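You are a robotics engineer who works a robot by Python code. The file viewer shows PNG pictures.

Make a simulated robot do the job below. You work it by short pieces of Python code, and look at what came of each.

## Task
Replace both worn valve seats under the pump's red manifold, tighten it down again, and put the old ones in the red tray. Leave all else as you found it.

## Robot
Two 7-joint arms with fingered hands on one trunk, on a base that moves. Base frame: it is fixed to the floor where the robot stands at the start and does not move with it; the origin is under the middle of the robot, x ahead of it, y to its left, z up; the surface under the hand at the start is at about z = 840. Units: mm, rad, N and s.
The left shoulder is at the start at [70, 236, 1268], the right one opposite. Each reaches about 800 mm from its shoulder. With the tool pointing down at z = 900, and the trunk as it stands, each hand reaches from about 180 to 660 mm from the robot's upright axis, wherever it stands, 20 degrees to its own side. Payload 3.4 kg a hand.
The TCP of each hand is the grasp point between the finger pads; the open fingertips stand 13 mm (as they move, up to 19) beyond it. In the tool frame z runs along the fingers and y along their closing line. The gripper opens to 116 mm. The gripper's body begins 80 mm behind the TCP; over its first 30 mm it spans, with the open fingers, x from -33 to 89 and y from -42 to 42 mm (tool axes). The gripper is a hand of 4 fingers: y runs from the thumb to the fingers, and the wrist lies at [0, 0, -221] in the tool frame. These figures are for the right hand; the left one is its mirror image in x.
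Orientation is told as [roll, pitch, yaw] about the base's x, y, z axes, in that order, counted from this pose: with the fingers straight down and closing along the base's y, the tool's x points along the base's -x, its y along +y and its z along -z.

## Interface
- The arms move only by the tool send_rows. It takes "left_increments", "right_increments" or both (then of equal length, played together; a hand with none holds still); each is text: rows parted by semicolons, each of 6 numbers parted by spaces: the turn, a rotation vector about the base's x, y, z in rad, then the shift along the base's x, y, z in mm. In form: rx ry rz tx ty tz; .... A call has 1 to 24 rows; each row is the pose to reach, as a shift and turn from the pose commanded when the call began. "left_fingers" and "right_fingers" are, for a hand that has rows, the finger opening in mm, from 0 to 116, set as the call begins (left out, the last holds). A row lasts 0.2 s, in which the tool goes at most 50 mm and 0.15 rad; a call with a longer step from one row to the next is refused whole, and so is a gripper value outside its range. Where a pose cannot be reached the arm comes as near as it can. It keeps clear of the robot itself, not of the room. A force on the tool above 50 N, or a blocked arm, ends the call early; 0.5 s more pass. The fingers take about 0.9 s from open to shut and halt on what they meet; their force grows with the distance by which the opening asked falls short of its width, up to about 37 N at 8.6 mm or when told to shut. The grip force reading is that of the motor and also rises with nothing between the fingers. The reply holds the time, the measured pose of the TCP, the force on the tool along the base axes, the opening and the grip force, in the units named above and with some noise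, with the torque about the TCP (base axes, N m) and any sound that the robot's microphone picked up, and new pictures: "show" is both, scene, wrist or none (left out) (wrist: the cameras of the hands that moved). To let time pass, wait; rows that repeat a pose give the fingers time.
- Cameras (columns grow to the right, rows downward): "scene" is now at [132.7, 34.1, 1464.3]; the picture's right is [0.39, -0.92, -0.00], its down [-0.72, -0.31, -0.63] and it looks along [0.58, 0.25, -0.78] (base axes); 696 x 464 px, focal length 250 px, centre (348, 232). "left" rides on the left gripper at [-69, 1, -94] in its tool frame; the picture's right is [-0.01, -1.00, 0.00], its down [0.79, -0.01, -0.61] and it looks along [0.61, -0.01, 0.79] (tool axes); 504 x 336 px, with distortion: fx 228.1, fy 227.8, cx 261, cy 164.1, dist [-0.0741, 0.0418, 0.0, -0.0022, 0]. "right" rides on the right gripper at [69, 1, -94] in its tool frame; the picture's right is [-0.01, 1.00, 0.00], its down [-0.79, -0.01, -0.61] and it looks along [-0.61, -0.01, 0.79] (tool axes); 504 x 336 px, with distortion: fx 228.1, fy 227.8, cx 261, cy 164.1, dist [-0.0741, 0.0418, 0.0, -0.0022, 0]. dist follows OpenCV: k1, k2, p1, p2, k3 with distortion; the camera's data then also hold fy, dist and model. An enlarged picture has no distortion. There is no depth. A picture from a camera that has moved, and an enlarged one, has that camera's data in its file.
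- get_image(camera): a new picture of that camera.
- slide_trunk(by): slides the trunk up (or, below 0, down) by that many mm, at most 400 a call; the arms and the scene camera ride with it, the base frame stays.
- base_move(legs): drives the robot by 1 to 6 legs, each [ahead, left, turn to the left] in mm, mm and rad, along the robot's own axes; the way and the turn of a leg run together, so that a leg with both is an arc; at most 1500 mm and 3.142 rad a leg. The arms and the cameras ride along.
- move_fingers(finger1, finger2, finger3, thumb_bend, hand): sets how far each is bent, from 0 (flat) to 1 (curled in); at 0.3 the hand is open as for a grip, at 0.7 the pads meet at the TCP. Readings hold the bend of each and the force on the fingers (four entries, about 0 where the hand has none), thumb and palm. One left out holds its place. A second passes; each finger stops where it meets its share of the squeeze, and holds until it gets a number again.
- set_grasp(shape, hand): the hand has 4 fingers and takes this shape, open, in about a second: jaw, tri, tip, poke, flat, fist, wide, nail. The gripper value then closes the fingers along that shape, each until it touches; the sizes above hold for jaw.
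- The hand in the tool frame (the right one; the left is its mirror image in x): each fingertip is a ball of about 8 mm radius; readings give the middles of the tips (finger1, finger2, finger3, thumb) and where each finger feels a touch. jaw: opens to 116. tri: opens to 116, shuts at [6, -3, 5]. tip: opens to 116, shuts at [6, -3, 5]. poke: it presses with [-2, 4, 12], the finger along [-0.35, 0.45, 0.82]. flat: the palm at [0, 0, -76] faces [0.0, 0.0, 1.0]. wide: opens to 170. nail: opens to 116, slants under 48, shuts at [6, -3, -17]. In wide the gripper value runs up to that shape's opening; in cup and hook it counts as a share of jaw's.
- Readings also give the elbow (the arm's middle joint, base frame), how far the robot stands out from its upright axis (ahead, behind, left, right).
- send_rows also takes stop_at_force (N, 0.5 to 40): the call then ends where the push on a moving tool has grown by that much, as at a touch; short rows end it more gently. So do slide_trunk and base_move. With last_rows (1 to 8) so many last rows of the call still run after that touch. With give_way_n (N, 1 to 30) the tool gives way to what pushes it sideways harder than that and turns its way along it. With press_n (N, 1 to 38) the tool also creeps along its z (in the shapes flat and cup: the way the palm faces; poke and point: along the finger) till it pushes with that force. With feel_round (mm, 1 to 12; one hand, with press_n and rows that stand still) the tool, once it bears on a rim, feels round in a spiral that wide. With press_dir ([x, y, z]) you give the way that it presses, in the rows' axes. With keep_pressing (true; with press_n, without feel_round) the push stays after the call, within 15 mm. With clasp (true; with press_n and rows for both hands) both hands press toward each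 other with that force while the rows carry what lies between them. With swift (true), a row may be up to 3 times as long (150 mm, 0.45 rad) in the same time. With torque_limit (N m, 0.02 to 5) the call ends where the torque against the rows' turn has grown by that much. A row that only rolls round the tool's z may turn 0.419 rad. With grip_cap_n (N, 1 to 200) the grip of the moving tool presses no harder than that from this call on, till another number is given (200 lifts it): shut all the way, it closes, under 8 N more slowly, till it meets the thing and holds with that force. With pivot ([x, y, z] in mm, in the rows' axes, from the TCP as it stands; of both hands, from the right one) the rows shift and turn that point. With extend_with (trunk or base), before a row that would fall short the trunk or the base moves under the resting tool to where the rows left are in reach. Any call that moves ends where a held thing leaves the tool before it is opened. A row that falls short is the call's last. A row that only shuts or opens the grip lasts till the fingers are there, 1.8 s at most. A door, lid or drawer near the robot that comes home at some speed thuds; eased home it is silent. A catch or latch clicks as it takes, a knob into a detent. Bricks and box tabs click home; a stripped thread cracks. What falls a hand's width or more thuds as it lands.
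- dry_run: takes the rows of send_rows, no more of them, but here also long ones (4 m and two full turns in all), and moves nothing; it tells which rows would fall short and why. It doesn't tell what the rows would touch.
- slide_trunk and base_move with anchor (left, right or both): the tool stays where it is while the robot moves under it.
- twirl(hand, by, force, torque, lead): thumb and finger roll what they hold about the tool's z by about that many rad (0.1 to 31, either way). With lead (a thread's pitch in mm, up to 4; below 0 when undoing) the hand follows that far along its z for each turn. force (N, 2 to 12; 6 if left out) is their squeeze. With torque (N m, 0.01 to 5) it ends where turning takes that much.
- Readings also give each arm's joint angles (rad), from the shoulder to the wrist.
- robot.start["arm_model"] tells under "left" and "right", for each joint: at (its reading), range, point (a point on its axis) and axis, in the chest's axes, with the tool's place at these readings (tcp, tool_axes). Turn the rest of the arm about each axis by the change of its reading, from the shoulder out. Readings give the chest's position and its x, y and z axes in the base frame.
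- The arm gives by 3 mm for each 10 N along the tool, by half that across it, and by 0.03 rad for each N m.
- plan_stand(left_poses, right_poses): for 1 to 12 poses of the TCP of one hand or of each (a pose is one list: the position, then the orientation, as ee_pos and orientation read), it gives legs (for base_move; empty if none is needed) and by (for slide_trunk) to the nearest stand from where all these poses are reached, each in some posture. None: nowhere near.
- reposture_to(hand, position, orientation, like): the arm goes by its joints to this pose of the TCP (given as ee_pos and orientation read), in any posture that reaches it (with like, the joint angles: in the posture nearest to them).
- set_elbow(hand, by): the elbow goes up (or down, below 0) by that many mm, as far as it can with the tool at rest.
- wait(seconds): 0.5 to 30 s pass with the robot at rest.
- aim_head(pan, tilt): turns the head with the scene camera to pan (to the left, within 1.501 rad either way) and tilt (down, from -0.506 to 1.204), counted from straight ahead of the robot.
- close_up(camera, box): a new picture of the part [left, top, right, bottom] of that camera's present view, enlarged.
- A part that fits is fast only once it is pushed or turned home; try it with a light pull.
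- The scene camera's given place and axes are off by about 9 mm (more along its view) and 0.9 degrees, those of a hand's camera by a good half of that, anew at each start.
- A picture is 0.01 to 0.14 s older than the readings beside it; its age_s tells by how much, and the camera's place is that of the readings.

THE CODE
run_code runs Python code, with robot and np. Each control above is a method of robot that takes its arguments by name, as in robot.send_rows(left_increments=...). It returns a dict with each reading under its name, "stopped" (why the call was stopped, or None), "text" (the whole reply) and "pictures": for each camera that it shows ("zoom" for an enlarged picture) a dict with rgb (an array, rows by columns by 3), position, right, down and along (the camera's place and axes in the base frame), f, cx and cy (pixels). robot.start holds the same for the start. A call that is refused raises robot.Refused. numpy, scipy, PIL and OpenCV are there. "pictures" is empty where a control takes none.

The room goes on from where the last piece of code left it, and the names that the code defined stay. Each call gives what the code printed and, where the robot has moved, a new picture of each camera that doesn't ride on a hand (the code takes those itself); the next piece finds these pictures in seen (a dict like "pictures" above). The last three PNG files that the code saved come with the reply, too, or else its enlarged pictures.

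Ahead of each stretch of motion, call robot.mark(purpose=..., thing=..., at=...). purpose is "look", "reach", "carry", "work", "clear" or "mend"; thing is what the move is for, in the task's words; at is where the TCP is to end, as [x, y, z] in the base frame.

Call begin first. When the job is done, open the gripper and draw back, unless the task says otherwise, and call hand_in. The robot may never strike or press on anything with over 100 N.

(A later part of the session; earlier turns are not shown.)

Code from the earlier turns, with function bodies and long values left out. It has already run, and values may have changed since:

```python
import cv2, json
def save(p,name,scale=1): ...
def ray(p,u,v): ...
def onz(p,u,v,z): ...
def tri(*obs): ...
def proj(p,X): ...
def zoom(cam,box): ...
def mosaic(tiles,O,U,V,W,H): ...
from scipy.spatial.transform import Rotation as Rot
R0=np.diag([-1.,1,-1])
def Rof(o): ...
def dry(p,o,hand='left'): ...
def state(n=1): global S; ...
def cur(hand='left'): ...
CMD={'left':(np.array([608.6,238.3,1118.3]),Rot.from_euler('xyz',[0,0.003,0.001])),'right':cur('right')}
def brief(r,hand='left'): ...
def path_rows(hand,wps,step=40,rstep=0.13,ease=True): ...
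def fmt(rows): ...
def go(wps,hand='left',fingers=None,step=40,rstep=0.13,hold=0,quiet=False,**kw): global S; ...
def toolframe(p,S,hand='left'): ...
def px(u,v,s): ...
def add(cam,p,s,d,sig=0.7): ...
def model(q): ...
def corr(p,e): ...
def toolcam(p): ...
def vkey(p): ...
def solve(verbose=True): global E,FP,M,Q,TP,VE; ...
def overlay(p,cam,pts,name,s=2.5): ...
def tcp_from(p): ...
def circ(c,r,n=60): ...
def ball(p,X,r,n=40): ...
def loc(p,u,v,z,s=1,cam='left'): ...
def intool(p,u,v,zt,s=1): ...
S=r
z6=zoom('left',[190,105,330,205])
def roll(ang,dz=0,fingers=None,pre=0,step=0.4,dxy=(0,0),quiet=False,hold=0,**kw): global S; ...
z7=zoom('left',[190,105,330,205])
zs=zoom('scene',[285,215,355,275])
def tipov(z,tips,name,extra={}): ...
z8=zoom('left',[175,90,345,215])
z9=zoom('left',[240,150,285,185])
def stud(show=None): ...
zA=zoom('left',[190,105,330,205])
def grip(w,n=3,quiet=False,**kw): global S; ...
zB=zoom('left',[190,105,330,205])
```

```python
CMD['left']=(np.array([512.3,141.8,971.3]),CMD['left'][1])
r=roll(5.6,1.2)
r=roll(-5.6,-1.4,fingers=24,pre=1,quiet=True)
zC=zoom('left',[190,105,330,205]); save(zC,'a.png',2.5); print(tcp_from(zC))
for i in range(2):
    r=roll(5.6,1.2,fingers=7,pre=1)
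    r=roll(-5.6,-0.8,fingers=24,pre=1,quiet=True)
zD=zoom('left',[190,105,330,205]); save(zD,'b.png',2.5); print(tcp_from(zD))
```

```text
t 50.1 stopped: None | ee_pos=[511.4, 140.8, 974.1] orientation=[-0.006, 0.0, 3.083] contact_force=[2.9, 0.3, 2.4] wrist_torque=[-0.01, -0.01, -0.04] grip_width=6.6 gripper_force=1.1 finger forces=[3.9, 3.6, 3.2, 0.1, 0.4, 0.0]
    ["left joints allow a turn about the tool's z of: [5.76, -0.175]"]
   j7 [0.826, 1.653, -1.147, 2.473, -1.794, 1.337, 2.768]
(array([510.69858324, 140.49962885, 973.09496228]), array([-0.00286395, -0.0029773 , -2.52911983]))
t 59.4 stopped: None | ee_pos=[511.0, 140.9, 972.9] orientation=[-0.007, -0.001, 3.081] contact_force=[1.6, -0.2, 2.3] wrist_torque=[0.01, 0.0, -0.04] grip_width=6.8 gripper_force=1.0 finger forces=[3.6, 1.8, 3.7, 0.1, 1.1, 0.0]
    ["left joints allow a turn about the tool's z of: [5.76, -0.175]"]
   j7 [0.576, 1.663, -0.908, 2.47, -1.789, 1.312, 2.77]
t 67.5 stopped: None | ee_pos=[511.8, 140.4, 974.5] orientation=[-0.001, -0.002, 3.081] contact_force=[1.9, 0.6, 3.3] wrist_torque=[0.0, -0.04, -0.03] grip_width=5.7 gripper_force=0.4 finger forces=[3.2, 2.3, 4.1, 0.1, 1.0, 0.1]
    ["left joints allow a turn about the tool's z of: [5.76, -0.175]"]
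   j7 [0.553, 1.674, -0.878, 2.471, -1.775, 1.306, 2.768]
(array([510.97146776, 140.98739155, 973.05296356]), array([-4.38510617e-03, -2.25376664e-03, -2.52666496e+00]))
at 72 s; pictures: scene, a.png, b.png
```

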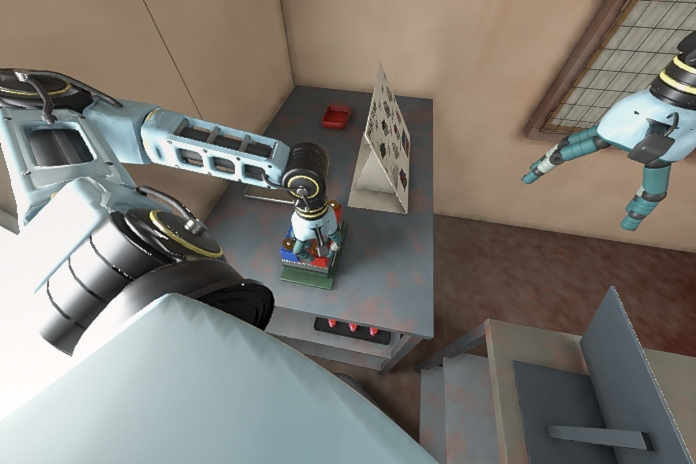

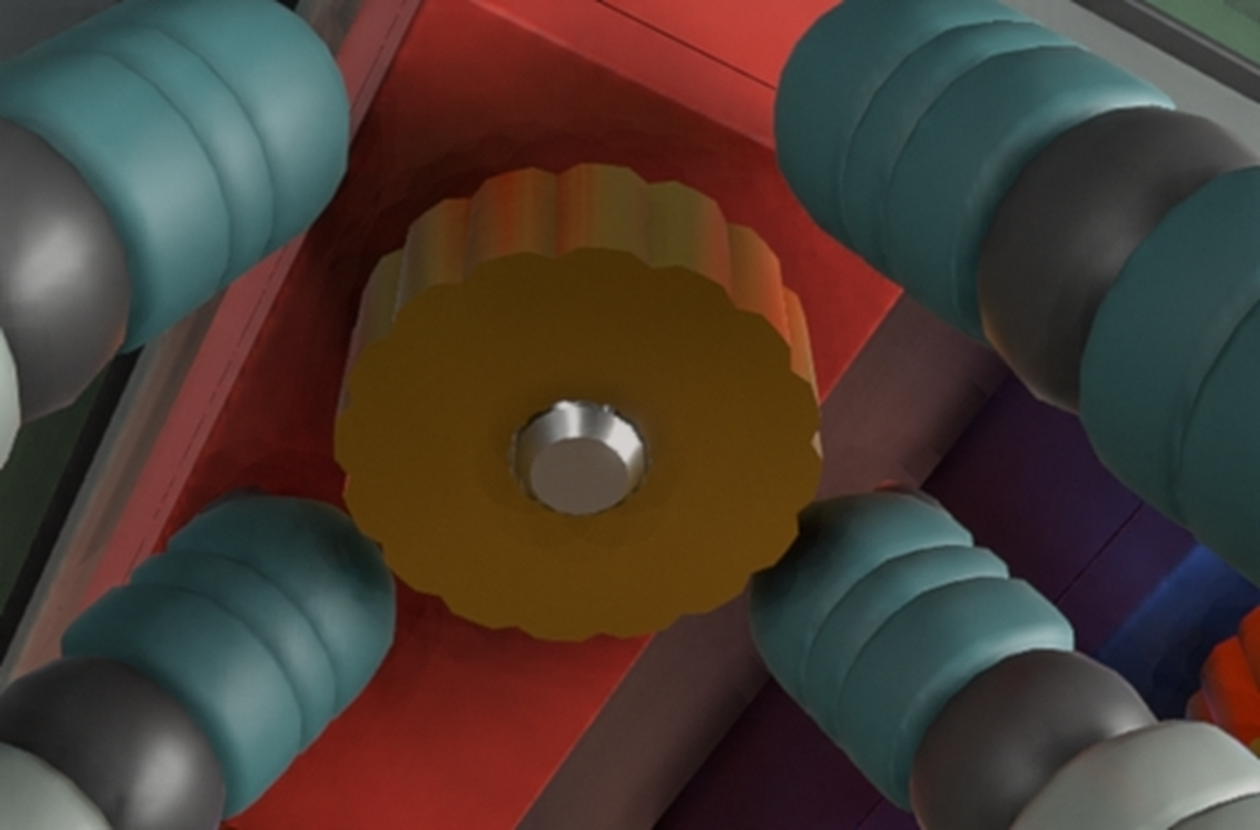

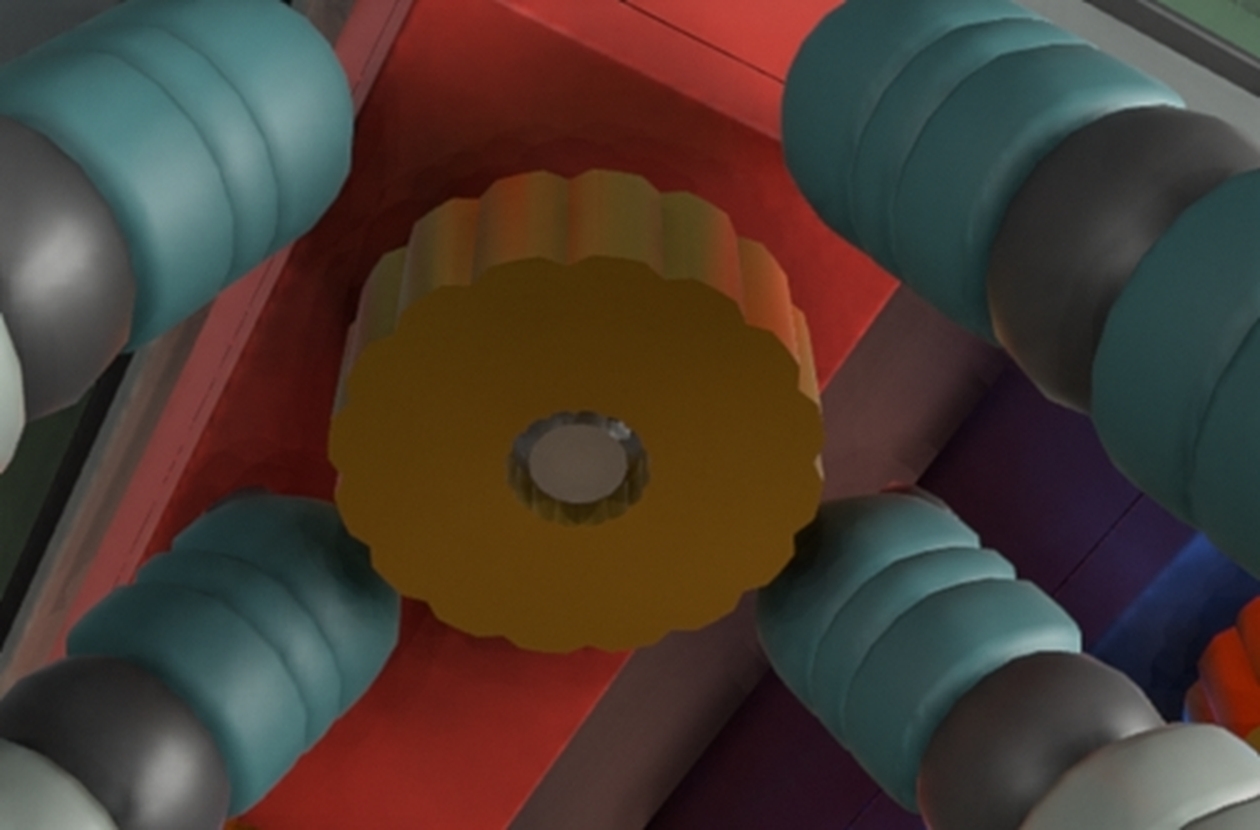

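```python
for i in range(4):
    r=roll(5.6,1.1,fingers=6,pre=1)
    r=roll(-5.6,-0.8 if i<2 else 0,fingers=24,pre=1,quiet=True)
zD=zoom('left',[190,105,330,205]); save(zD,'a.png',2.5); print(tcp_from(zD),CMD['left'][0])
zs=zoom('scene',[285,215,355,275]); save(zs,'b.png',1.5)
```

```text
t 76.0 stopped: None | ee_pos=[512.3, 140.5, 972.5] orientation=[-0.004, 0.0, 3.082] contact_force=[1.2, 0.1, 1.9] wrist_torque=[0.01, -0.02, -0.03] grip_width=5.0 gripper_force=0.7 finger forces=[3.2, 2.8, 5.3, 0.0, 3.6, 0.1]
    ["left joints allow a turn about the tool's z of: [5.76, -0.175]"]
   j7 [0.499, 1.672, -0.829, 2.473, -1.782, 1.302, 2.775]
t 84.5 stopped: None | ee_pos=[511.6, 139.9, 973.4] orientation=[-0.001, 0.003, 3.077] contact_force=[-0.3, -1.4, -0.8] wrist_torque=[-0.01, 0.03, 0.04] grip_width=8.2 gripper_force=7.2 finger forces=[10.5, 8.5, 11.5, 0.1, 8.3, 0.0]
    ["left joints allow a turn about the tool's z of: [5.76, -0.175]"]
   j7 [0.424, 1.693, -0.747, 2.477, -1.763, 1.288, 2.77]
t 93.0 stopped: None | ee_pos=[511.8, 140.9, 973.7] orientation=[-0.004, -0.003, 3.076] contact_force=[0.6, 0.8, -0.4] wrist_torque=[0.02, 0.01, -0.03] grip_width=6.3 gripper_force=4.2 finger forces=[6.0, 6.1, 7.0, 0.1, 6.3, 0.1]
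    ["left joints allow a turn about the tool's z of: [5.76, -0.175]"]
   j7 [0.353, 1.7, -0.675, 2.473, -1.752, 1.281, 2.766]
t 101.5 stopped: None | ee_pos=[512.3, 139.7, 974.6] orientation=[-0.002, -0.002, 3.075] contact_force=[0.8, -0.2, -0.1] wrist_torque=[-0.01, -0.03, 0.0] grip_width=7.6 gripper_force=8.2 finger forces=[7.9, 8.2, 8.2, 0.0, 8.3, 0.0]
    ["left joints allow a turn about the tool's z of: [5.76, -0.175]"]
   j7 [0.361, 1.696, -0.691, 2.473, -1.759, 1.278, 2.768]
(array([512.49891968, 140.11237745, 975.81371266]), array([-2.87099990e-04, -4.09434258e-03, -2.52792503e+00])) [512.3 141.8 974.7]
at 106 s; pictures: scene, a.png, b.png
```

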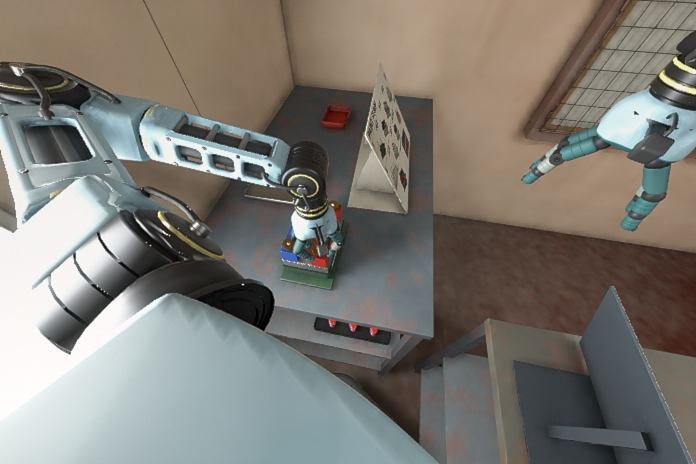

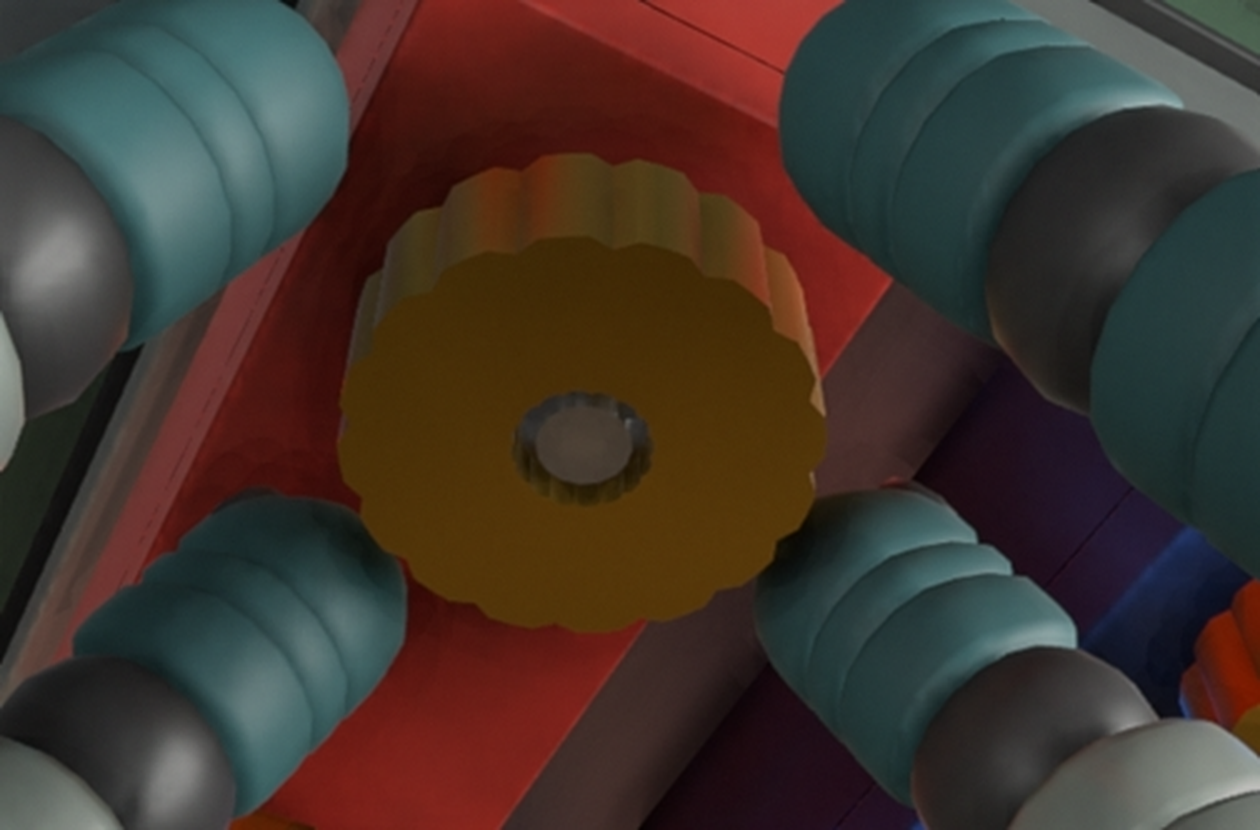

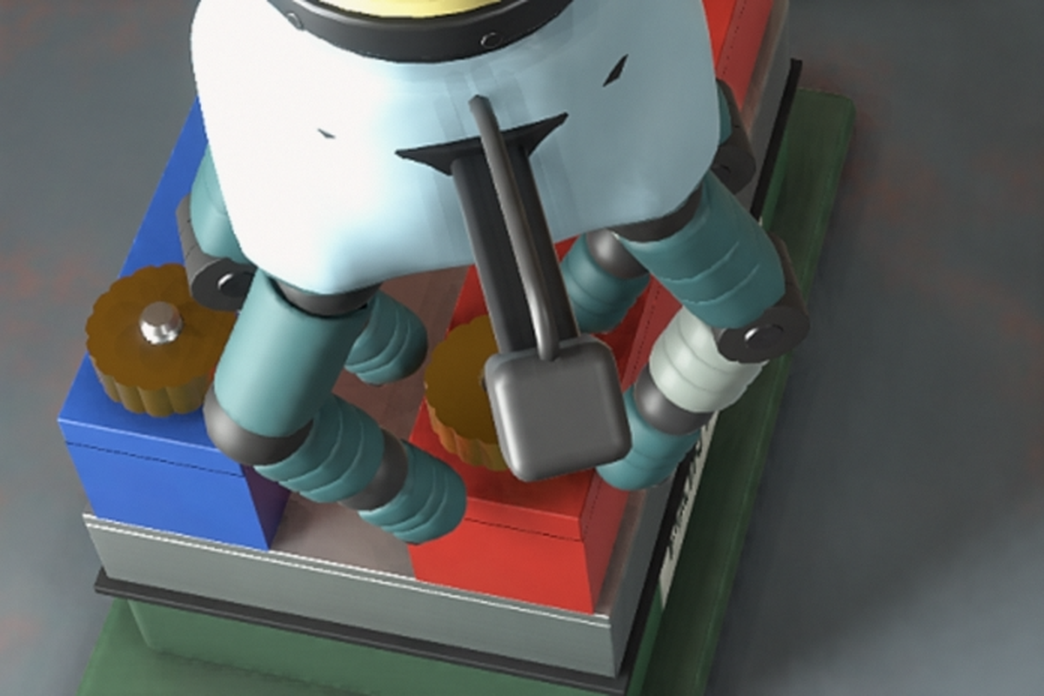

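```python
def W(a,b,z=0): 
    c,s=np.cos(0.13),np.sin(0.13); return np.array([c*a-s*b,s*a+c*b,z])
robot.mark(purpose='carry',thing='near thumb nut of the red manifold',at=W(465,-40,853).round().tolist())
r=go([([512.3,141.6,972.6],)],quiet=True)
r=grip(6,1)
r=go([([512.3,141.6,992],None,4)],stop_at_force=5)
zD=zoom('left',[170,80,350,215]); save(zD,'a.png',2.5); print(tcp_from(zD),CMD['left'][0],r['left_fingertips'])
zs=zoom('scene',[285,205,355,275]); save(zs,'b.png',1.5)
```

```text
t 108.1 stopped: None | ee_pos=[511.1, 140.0, 971.7] orientation=[-0.001, -0.003, -2.527] contact_force=[0.9, -0.3, 0.2] wrist_torque=[0.01, 0.01, -0.03] grip_width=4.8 gripper_force=3.0 finger forces=[9.0, 7.7, 8.4, 0.0, 6.8, 0.1]
    ["left joints allow a turn about the tool's z of: [0.175, -5.76]"]
    [[-19.1, 5.4, 3.6], [18.7, 7.2, 3.1], [18.2, -7.5, 2.8], [-18.9, -6.6, 2.8]] ['left_touch: [[-14.2, 3.2, 3.1], [12.8, 6.1, 3.5], [14.6, -5.2, 3.5], [-14.7, -5.5, 3.1]]']
t 109.6 stopped: None | ee_pos=[510.4, 138.4, 991.8] orientation=[-0.002, -0.003, -2.525] contact_force=[0.3, 0.0, -0.6] wrist_torque=[-0.03, 0.02, 0.02] grip_width=5.9 gripper_force=1.4 finger forces=[2.1, 1.8, 4.5, 0.1, 4.7, 0.0]
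    ["left joints allow a turn about the tool's z of: [0.175, -5.76]"]
(array([510.67863821, 139.7146264 , 992.33418059]), array([-1.11514936e-03, -5.40267599e-03, -2.52587143e+00])) [512.3 141.6 992. ] [[-19.0, 9.2, 3.8], [19.5, 9.6, 4.4], [18.7, -9.2, 4.0], [-18.9, -9.0, 4.2]]
at 110 s; pictures: scene, a.png, b.png
```

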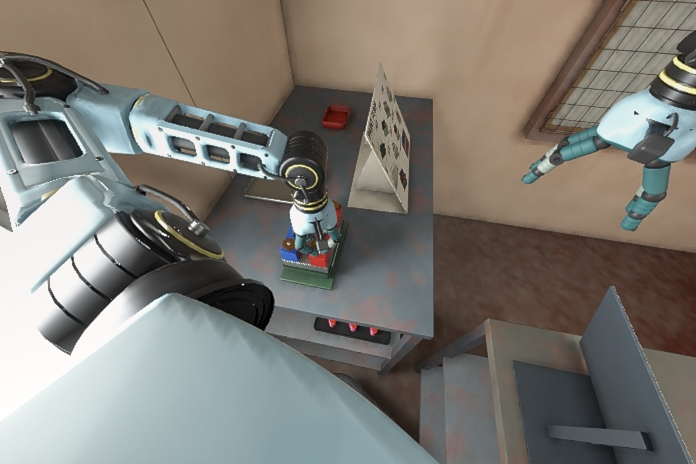

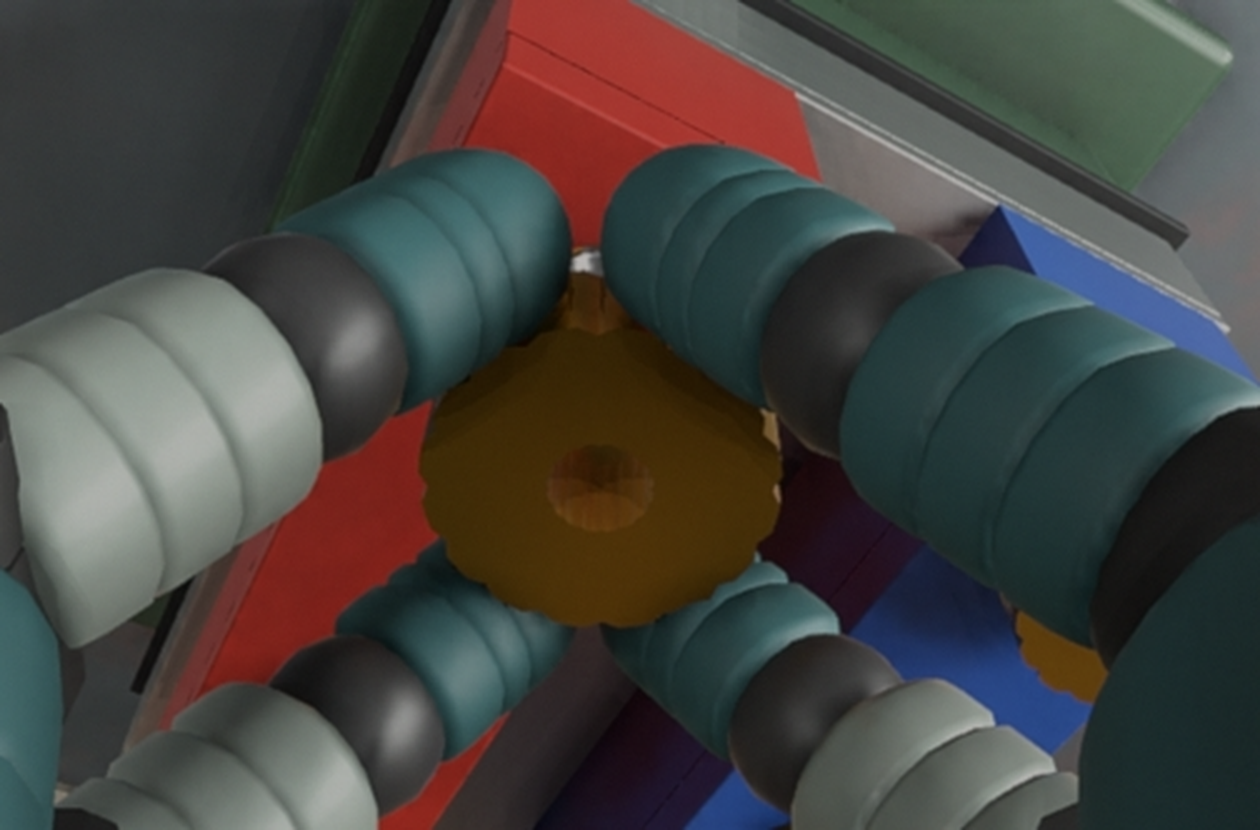

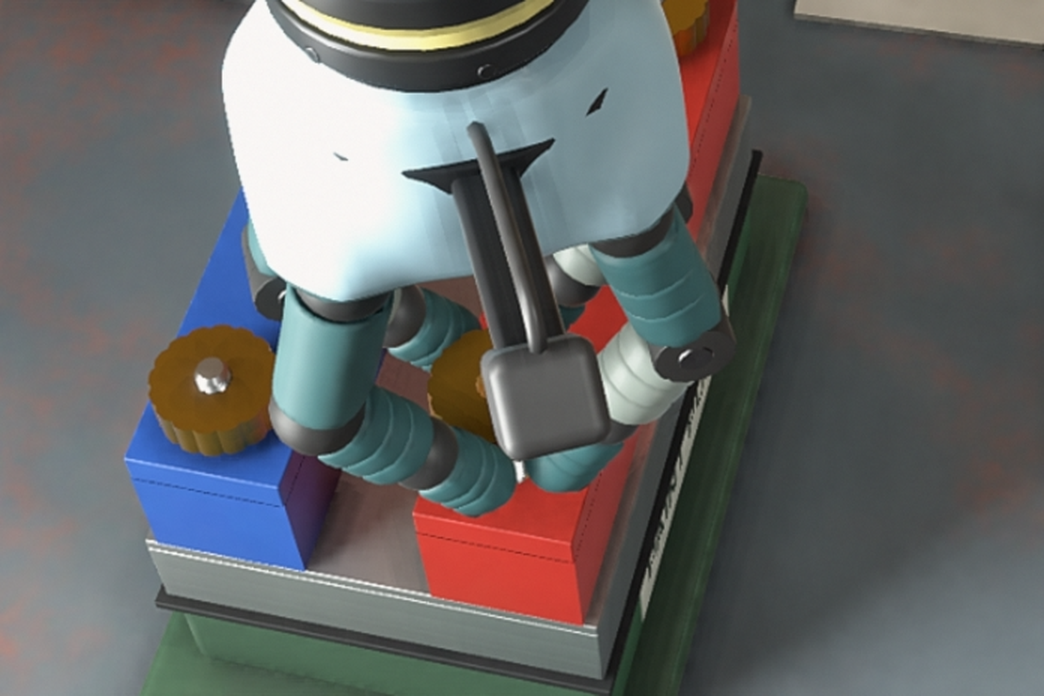

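```python
def drw(wps,hand='left',**kw):
    rows,_=path_rows(hand,wps,**kw); return robot.dry_run(**{hand+'_increments':fmt(rows)})['text']
Y=lambda y:Rot.from_euler('z',y)
wps=[(W(520,20,996),Y(-2.42),30),(W(495,-25,965),Y(-2.3),30),(W(470,-40,900),Y(-2.19),35),(W(470,-40,868),None,16)]
t=drw(wps); print(t)
if 'every row' in t:
    r=go(wps)
    r=go([(W(470,-40,845),None,2.5)],stop_at_force=2)
    zD=zoom('left',[170,80,350,215]); save(zD,'a.png',2.5); print(tcp_from(zD),r['left_fingertips'],r['left_joint angles'],r['left_elbow'])
```

```text
every row is in reach
left fingertips at the last pose, as now bent (base frame): [[467.0, -1.0, 864.0], [489.0, 30.0, 864.0], [474.0, 41.0, 864.0], [452.0, 10.0, 864.0]]
t 112.1 stopped: None | ee_pos=[470.2, 18.9, 868.2] orientation=[-0.003, 0.0, -2.187] contact_force=[0.2, -0.1, -0.2] wrist_torque=[0.01, -0.05, 0.0] grip_width=6.2 gripper_force=1.3 finger forces=[1.1, 1.2, 3.6, 0.1, 4.0, 0.0]
    ["left joints allow a turn about the tool's z of: [0.873, -5.76]"]
t 114.3 stopped: stopped in row 9 (left hand): the force on the tool changed by as much as was asked; the commanded pose now lies on the row's line, as far along as the tool got | ee_pos=[470.4, 18.9, 854.5] orientation=[-0.001, 0.0, -2.187] contact_force=[0.7, -0.4, -0.7] wrist_torque=[0.04, 0.02, 0.02] grip_width=6.2 gripper_force=0.3 finger forces=[1.2, 1.3, 3.8, 0.0, 4.0, 0.0]
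    ["left joints allow a turn about the tool's z of: [0.873, -5.76]", "stopped in row 9 (left hand): the force on the tool changed by as much as was asked; the commanded pose now lies on the row's line, as far along as the tool got"]
(array([470.86853759,  20.49923893, 854.35419742]), array([-8.16999879e-04, -5.69504155e-04, -2.18993262e+00])) [[-19.0, 9.2, 3.8], [19.5, 9.6, 4.4], [19.3, -9.6, 3.7], [-18.8, -9.4, 2.8]] [0.305, 0.922, -0.958, 2.232, -2.391, 1.571, -2.288] [416.2, 318.8, 1097.6]
at 114 s; pictures: scene, a.png
```

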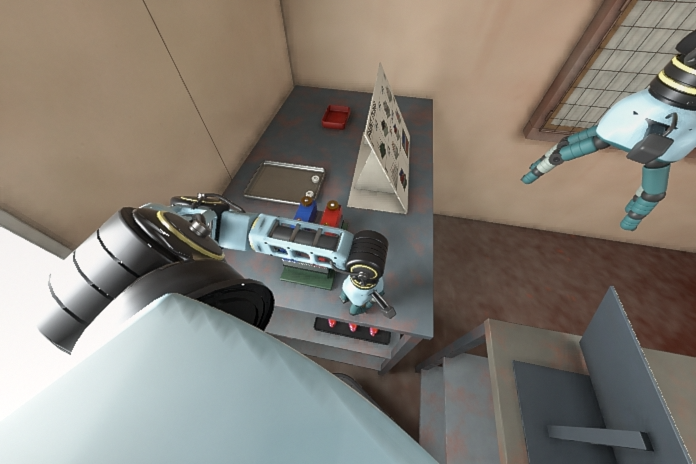

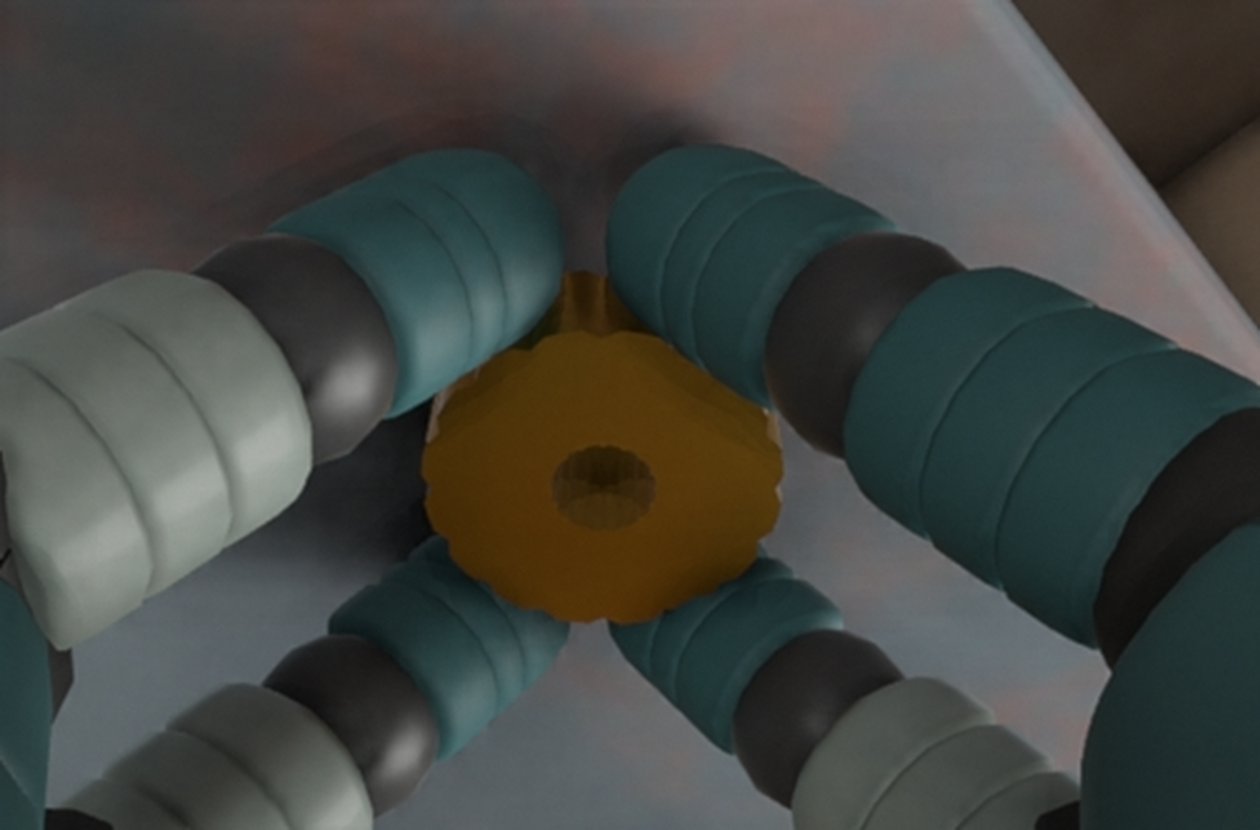

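```python
CMD['left']=(W(470,-40,854.3),Y(-2.19))
robot.mark(purpose='clear',thing='near thumb nut of the red manifold',at=W(470,-40,900).round().tolist())
r=grip(26,1)
zN=zoom('left',[190,105,330,205]); save(zN,'a.png',2.5); print(tcp_from(zN))
robot.mark(purpose='reach',thing='far thumb nut of the red manifold',at=[647,159,970])
wps=[(W(472,-40,885),None,16),(W(540,-35,960),None,40),(W(610,10,1005),None,40),([647.3,159.3,1000],None,35),([647.3,159.3,990],None,10)]
t=drw(wps); print(t)
if 'every row' in t:
    r=go(wps,hold=1); print(r['left_joint angles'],r['left_elbow'])
    zF=zoom('left',[190,90,330,190]); overlay(zF,'left',{'RF':M['RF']-[0,0,5]},'b.png'); print(tcp_from(zF))
```

```text
t 115.7 stopped: None | ee_pos=[470.3, 19.0, 854.5] orientation=[-0.001, -0.002, -2.187] contact_force=[0.8, 1.1, -0.7] wrist_torque=[0.03, -0.02, 0.0] grip_width=24.1 gripper_force=11.5 finger forces=[0.1, 0.0, 3.1, 0.1, 3.2, 0.0]
    ["left joints allow a turn about the tool's z of: [0.873, -5.76]"]
    [[-19.4, 15.0, 3.1], [19.2, 13.7, 3.3], [19.2, -17.2, 3.5], [-19.6, -18.8, 3.7]] ['left_touch: [-, -, [12.9, -15.4, 3.5], [-13.2, -17.3, 4.1]]']
(array([470.68004957,  20.65289313, 854.44277   ]), array([-5.30459049e-04, -8.91031475e-04, -2.19008367e+00]))
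every row is in reach
left fingertips at the last pose, as now bent (base frame): [[648.0, 134.0, 986.0], [669.0, 165.0, 986.0], [644.0, 183.0, 986.0], [620.0, 153.0, 985.0]]
t 118.7 stopped: None | ee_pos=[647.3, 159.2, 987.8] orientation=[-0.001, -0.002, -2.189] contact_force=[0.3, -0.1, 0.1] wrist_torque=[-0.03, -0.04, 0.03] grip_width=26.1 gripper_force=0.5 finger forces=[0.0, 0.0, 3.7, 0.1, 3.7, 0.0]
    ["left joints allow a turn about the tool's z of: [0.0, -5.934]"]
[0.483, 1.318, -0.545, 1.943, -1.796, 1.609, -2.871] [429.4, 377.7, 1207.2]
(array([646.97408453, 159.99235983, 988.68314135]), array([-2.03974172e-03, -3.04961958e-03, -2.19223886e+00]))
at 119 s; pictures: scene, a.png, b.png
```

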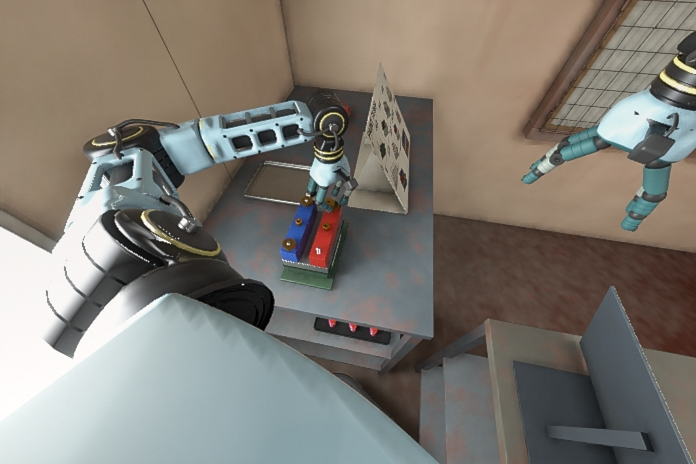

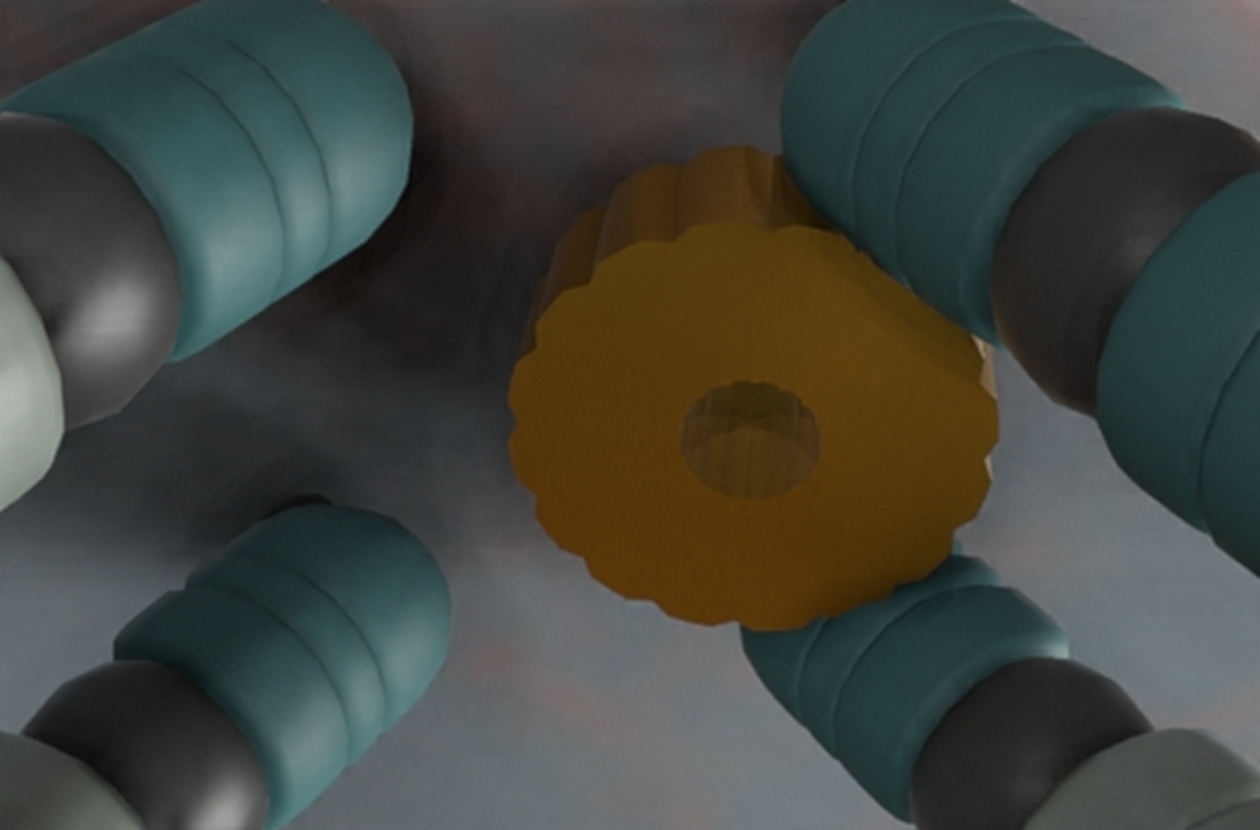

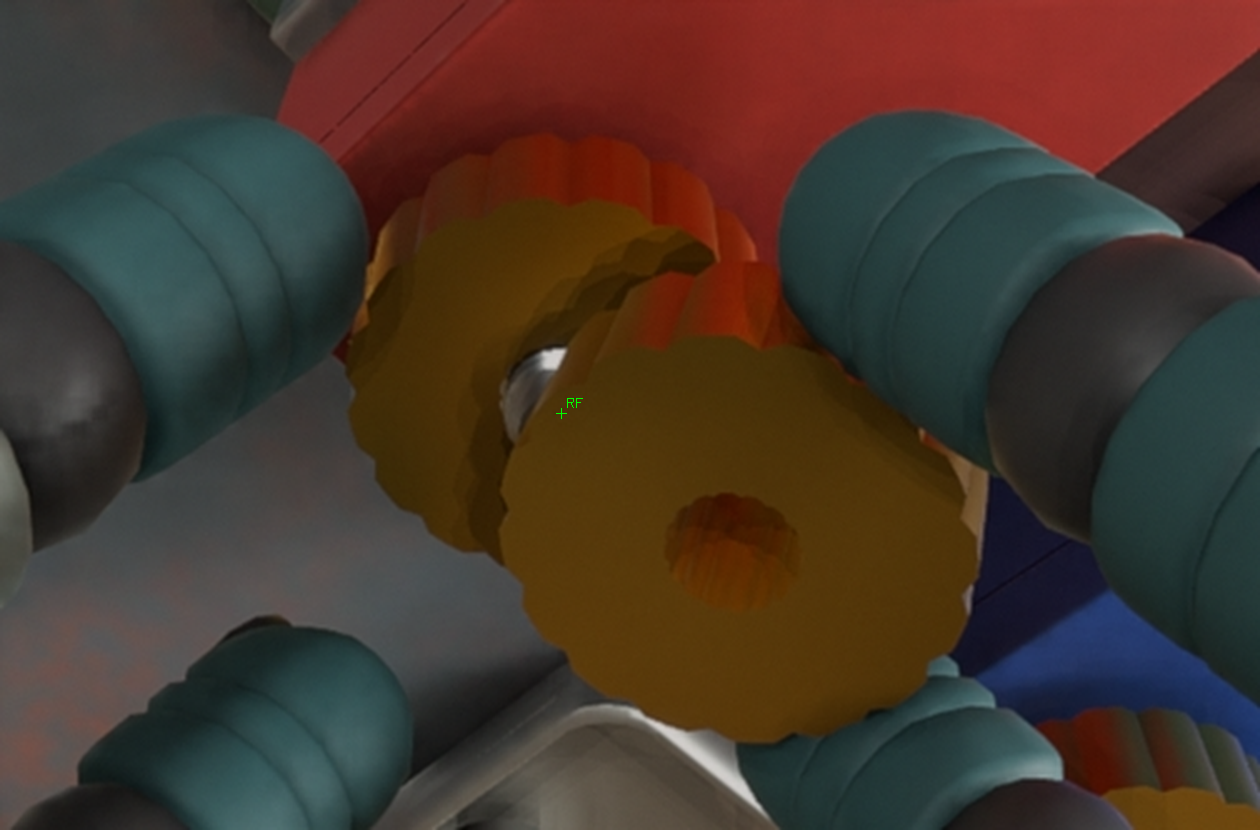

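```python
import re
def sync(hand='left',verbose=False):
    """estimate of the commanded position from dry runs (moves nothing)"""
    acc=[]
    for d in (-0.375,-0.125,0.125,0.375):
        t=robot.dry_run(**{hand+'_increments':f'0 0 0 {d} {d} {d}'})['text']
        tp=np.array(json.loads(re.search(r'\[\[.*\]\]',t).group(0)))
        acc.append(tp.mean(0)-d)
    c=np.mean(acc,0); R=CMD[hand][1].as_matrix()@R0
    p=c-R@np.mean(S[hand+'_fingertips'],0)
    if verbose: print('cmd est',p.round(2),'had',CMD[hand][0].round(2))
    CMD[hand]=(p,CMD[hand][1]); return p
sync(verbose=True)
robot.mark(purpose='mend',thing='near thumb nut of the red manifold',at=W(470,-40,854).round().tolist())
r=go([([647,159,1000],None,12)],fingers=7,hold=2); print(r['left_fingertips'])
zD=zoom('left',[170,80,350,215]); save(zD,'a.png',2)
```

```text
cmd est [646.55 157.88 988.82] had [647.3 159.3 990. ]
t 119.8 stopped: None | ee_pos=[647.7, 159.3, 999.2] orientation=[-0.001, -0.002, -2.187] contact_force=[0.2, 1.1, -1.1] wrist_torque=[0.02, 0.03, 0.0] grip_width=6.1 gripper_force=11.6 finger forces=[14.9, 11.8, 9.5, 0.1, 5.7, 0.0]
    ["left joints allow a turn about the tool's z of: [0.0, -5.934]"]
[[-19.8, 2.3, 0.9], [19.1, 2.0, 1.1], [19.3, -5.2, 1.9], [-20.1, -7.2, 1.8]]
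at 120 s; pictures: scene, a.png
```

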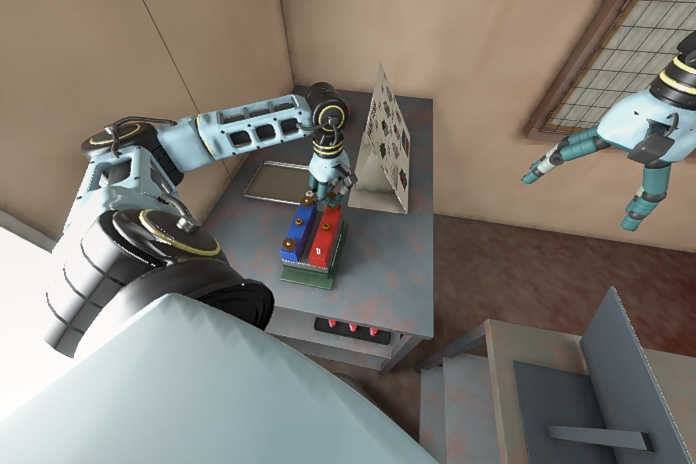

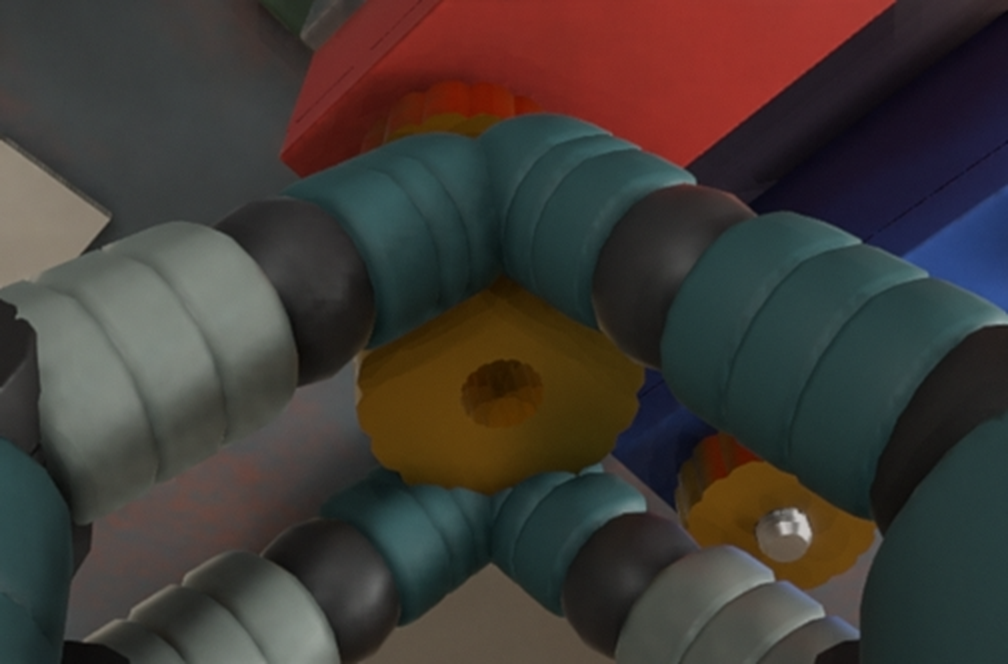

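```python
wps=[(W(610,5,1000),None,35),(W(540,-35,955),None,40),(W(472,-40,885),None,40),(W(470,-40,862),None,12)]
r=go(wps,quiet=True)
r=go([(W(470,-40,848),None,2)],stop_at_force=2); CMD['left']=(CMD['left'][0],Y(-2.19)); sync(verbose=True)
print(r['left_fingertips'],r['left_bend'])
def mf(quiet=False,**kw):
    global S
    r=robot.move_fingers(hand='left',**kw); S=r
    if not quiet: brief(r); print('   ',r['left_fingertips'],r['left_bend'],[l for l in r['text'].split('\n') if 'touch' in l])
    return r
r=mf(finger1=0.6,finger3=0.6)
zN=zoom('left',[190,105,330,205]); save(zN,'a.png',2)
```

```text
Traceback (most recent call last):
  File "code40", line 4, in <module>
    r=go([(W(470,-40,848),None,2)],stop_at_force=2); CMD['left']=(CMD['left'][0],Y(-2.19)); sync(verbose=True)
  File "code17", line 34, in go
    r=robot.send_rows(**a,**kw); S=r
Refused: the rows must be a list of 1 to 24 entries
at 122 s; pictures: scene
```

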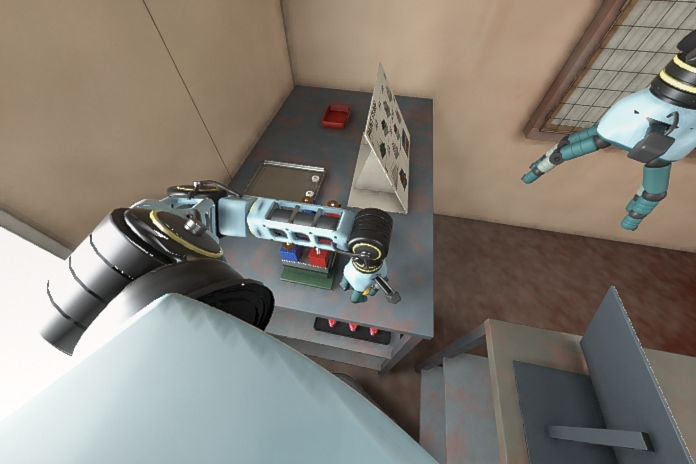

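```python
brief(S); print(S['left_fingertips'],S['left_bend'],S['left_joint angles'],S['left_elbow'])
p=robot.get_image(camera='left')['pictures']['left']; save(p,'a.png',2.5)
save(zoom('scene',[310,230,420,330]),'b.png',1.5)
```

```text
t 122.3 stopped: stopped in row 11 (left hand): the held thing left the tool; the commanded pose is now the measured one | ee_pos=[484.0, 21.3, 896.4] orientation=[-0.001, -0.002, -2.187] contact_force=[0.4, -0.1, -0.6] wrist_torque=[0.03, 0.02, -0.02] grip_width=6.8 gripper_force=0.1 finger forces=[8.3, 8.2, 0.0, 0.1, 0.1, 0.0]
    ["left joints allow a turn about the tool's z of: [0.873, -5.76]", 'stopped in row 11 (left hand): the held thing left the tool; the commanded pose is now the measured one']
[[-18.3, 12.2, 5.4], [18.9, 11.8, 4.9], [18.7, -11.8, 3.1], [-19.1, -10.8, 5.5]] [0.67, 0.67, 0.68, 0.68] [0.389, 0.96, -0.902, 2.3, -2.262, 1.656, -2.278] [430.8, 323.3, 1111.1]
at 122 s; pictures: a.png, b.png
```

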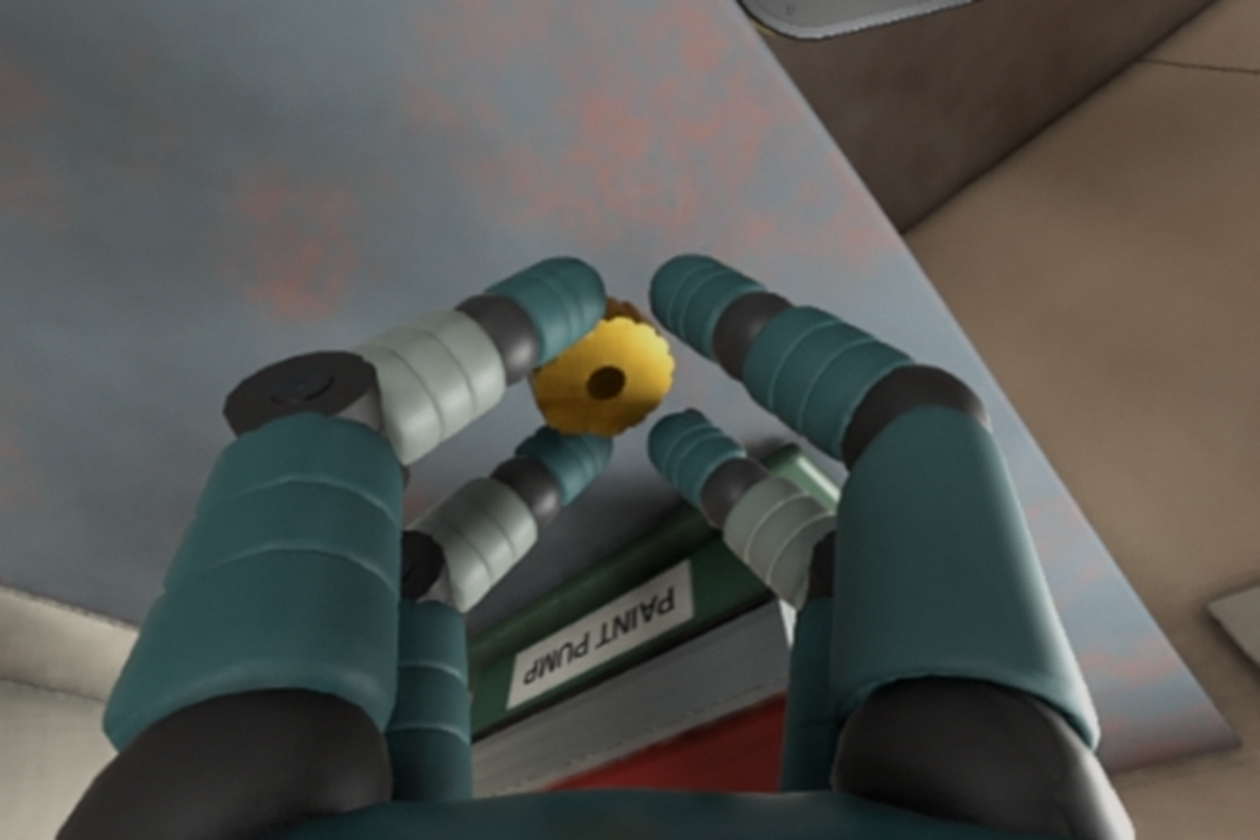

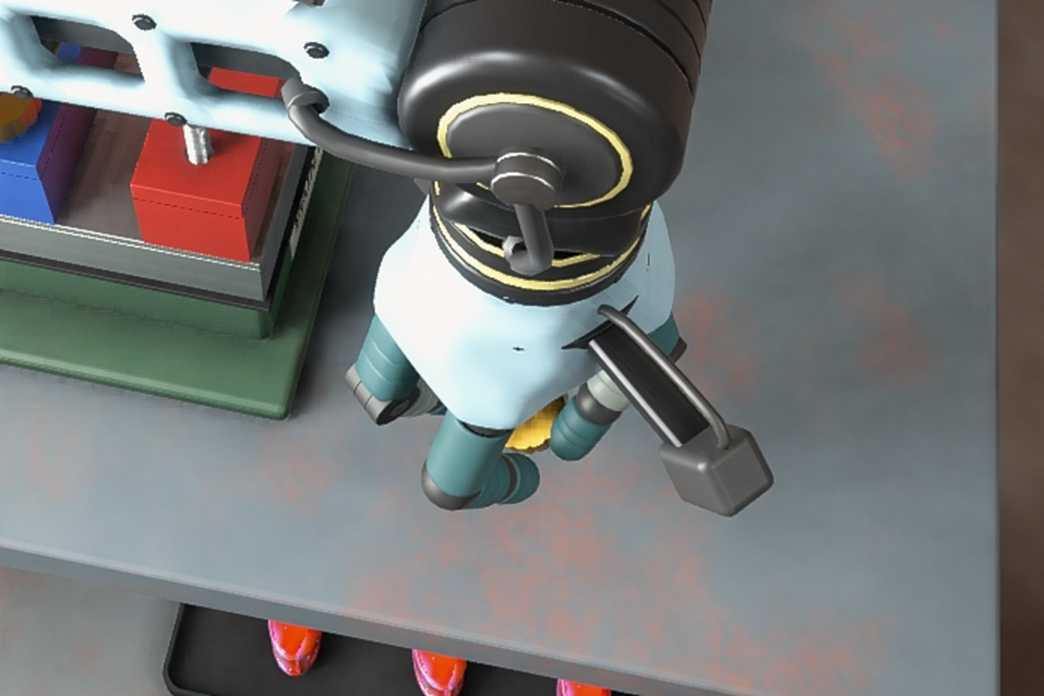

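```python
CMD['left']=(CMD['left'][0],Y(-2.19)); sync(verbose=True)
r=go([(W(472,-40,864),None,12)])
r=go([(W(472,-40,848),None,2)],stop_at_force=2); CMD['left']=(CMD['left'][0],Y(-2.19)); sync(verbose=True)
print(r['left_fingertips'],r['left_bend'])
def mf(quiet=False,**kw):
    global S
    r=robot.move_fingers(hand='left',**kw); S=r
    if not quiet: brief(r); print('   ',r['left_fingertips'],r['left_bend'],[l for l in r['text'].split('\n') if 'touch' in l])
    return r
zN=zoom('left',[190,105,330,205]); save(zN,'a.png',2)
```

```text
cmd est [484.69  20.91 896.22] had [484.   21.3 896.4]
t 123.5 stopped: None | ee_pos=[471.2, 20.7, 863.9] orientation=[-0.001, 0.0, -2.187] contact_force=[0.1, 0.5, -0.2] wrist_torque=[0.01, -0.01, 0.0] grip_width=5.3 gripper_force=0.0 finger forces=[8.2, 8.1, 0.1, 0.0, 0.1, 0.0]
    ["left joints allow a turn about the tool's z of: [0.873, -5.76]"]
t 125.3 stopped: stopped in row 7 (left hand): the force on the tool changed by as much as was asked; the commanded pose now lies on the row's line, as far along as the tool got | ee_pos=[472.5, 21.6, 855.7] orientation=[-0.001, -0.002, -2.187] contact_force=[0.0, -0.3, 0.8] wrist_torque=[-0.02, -0.01, -0.01] grip_width=5.7 gripper_force=0.1 finger forces=[8.1, 7.6, 0.1, 0.1, 0.0, 0.1]
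    ["left joints allow a turn about the tool's z of: [0.873, -5.76]", "stopped in row 7 (left hand): the force on the tool changed by as much as was asked; the commanded pose now lies on the row's line, as far along as the tool got"]
cmd est [472.9   21.87 854.75] had [472.5  21.6 855.7]
[[-19.4, 10.8, 4.8], [19.2, 11.8, 5.1], [18.7, -11.8, 3.1], [-19.1, -10.8, 5.5]] [0.68, 0.68, 0.68, 0.69]
at 125 s; pictures: scene, a.png
```

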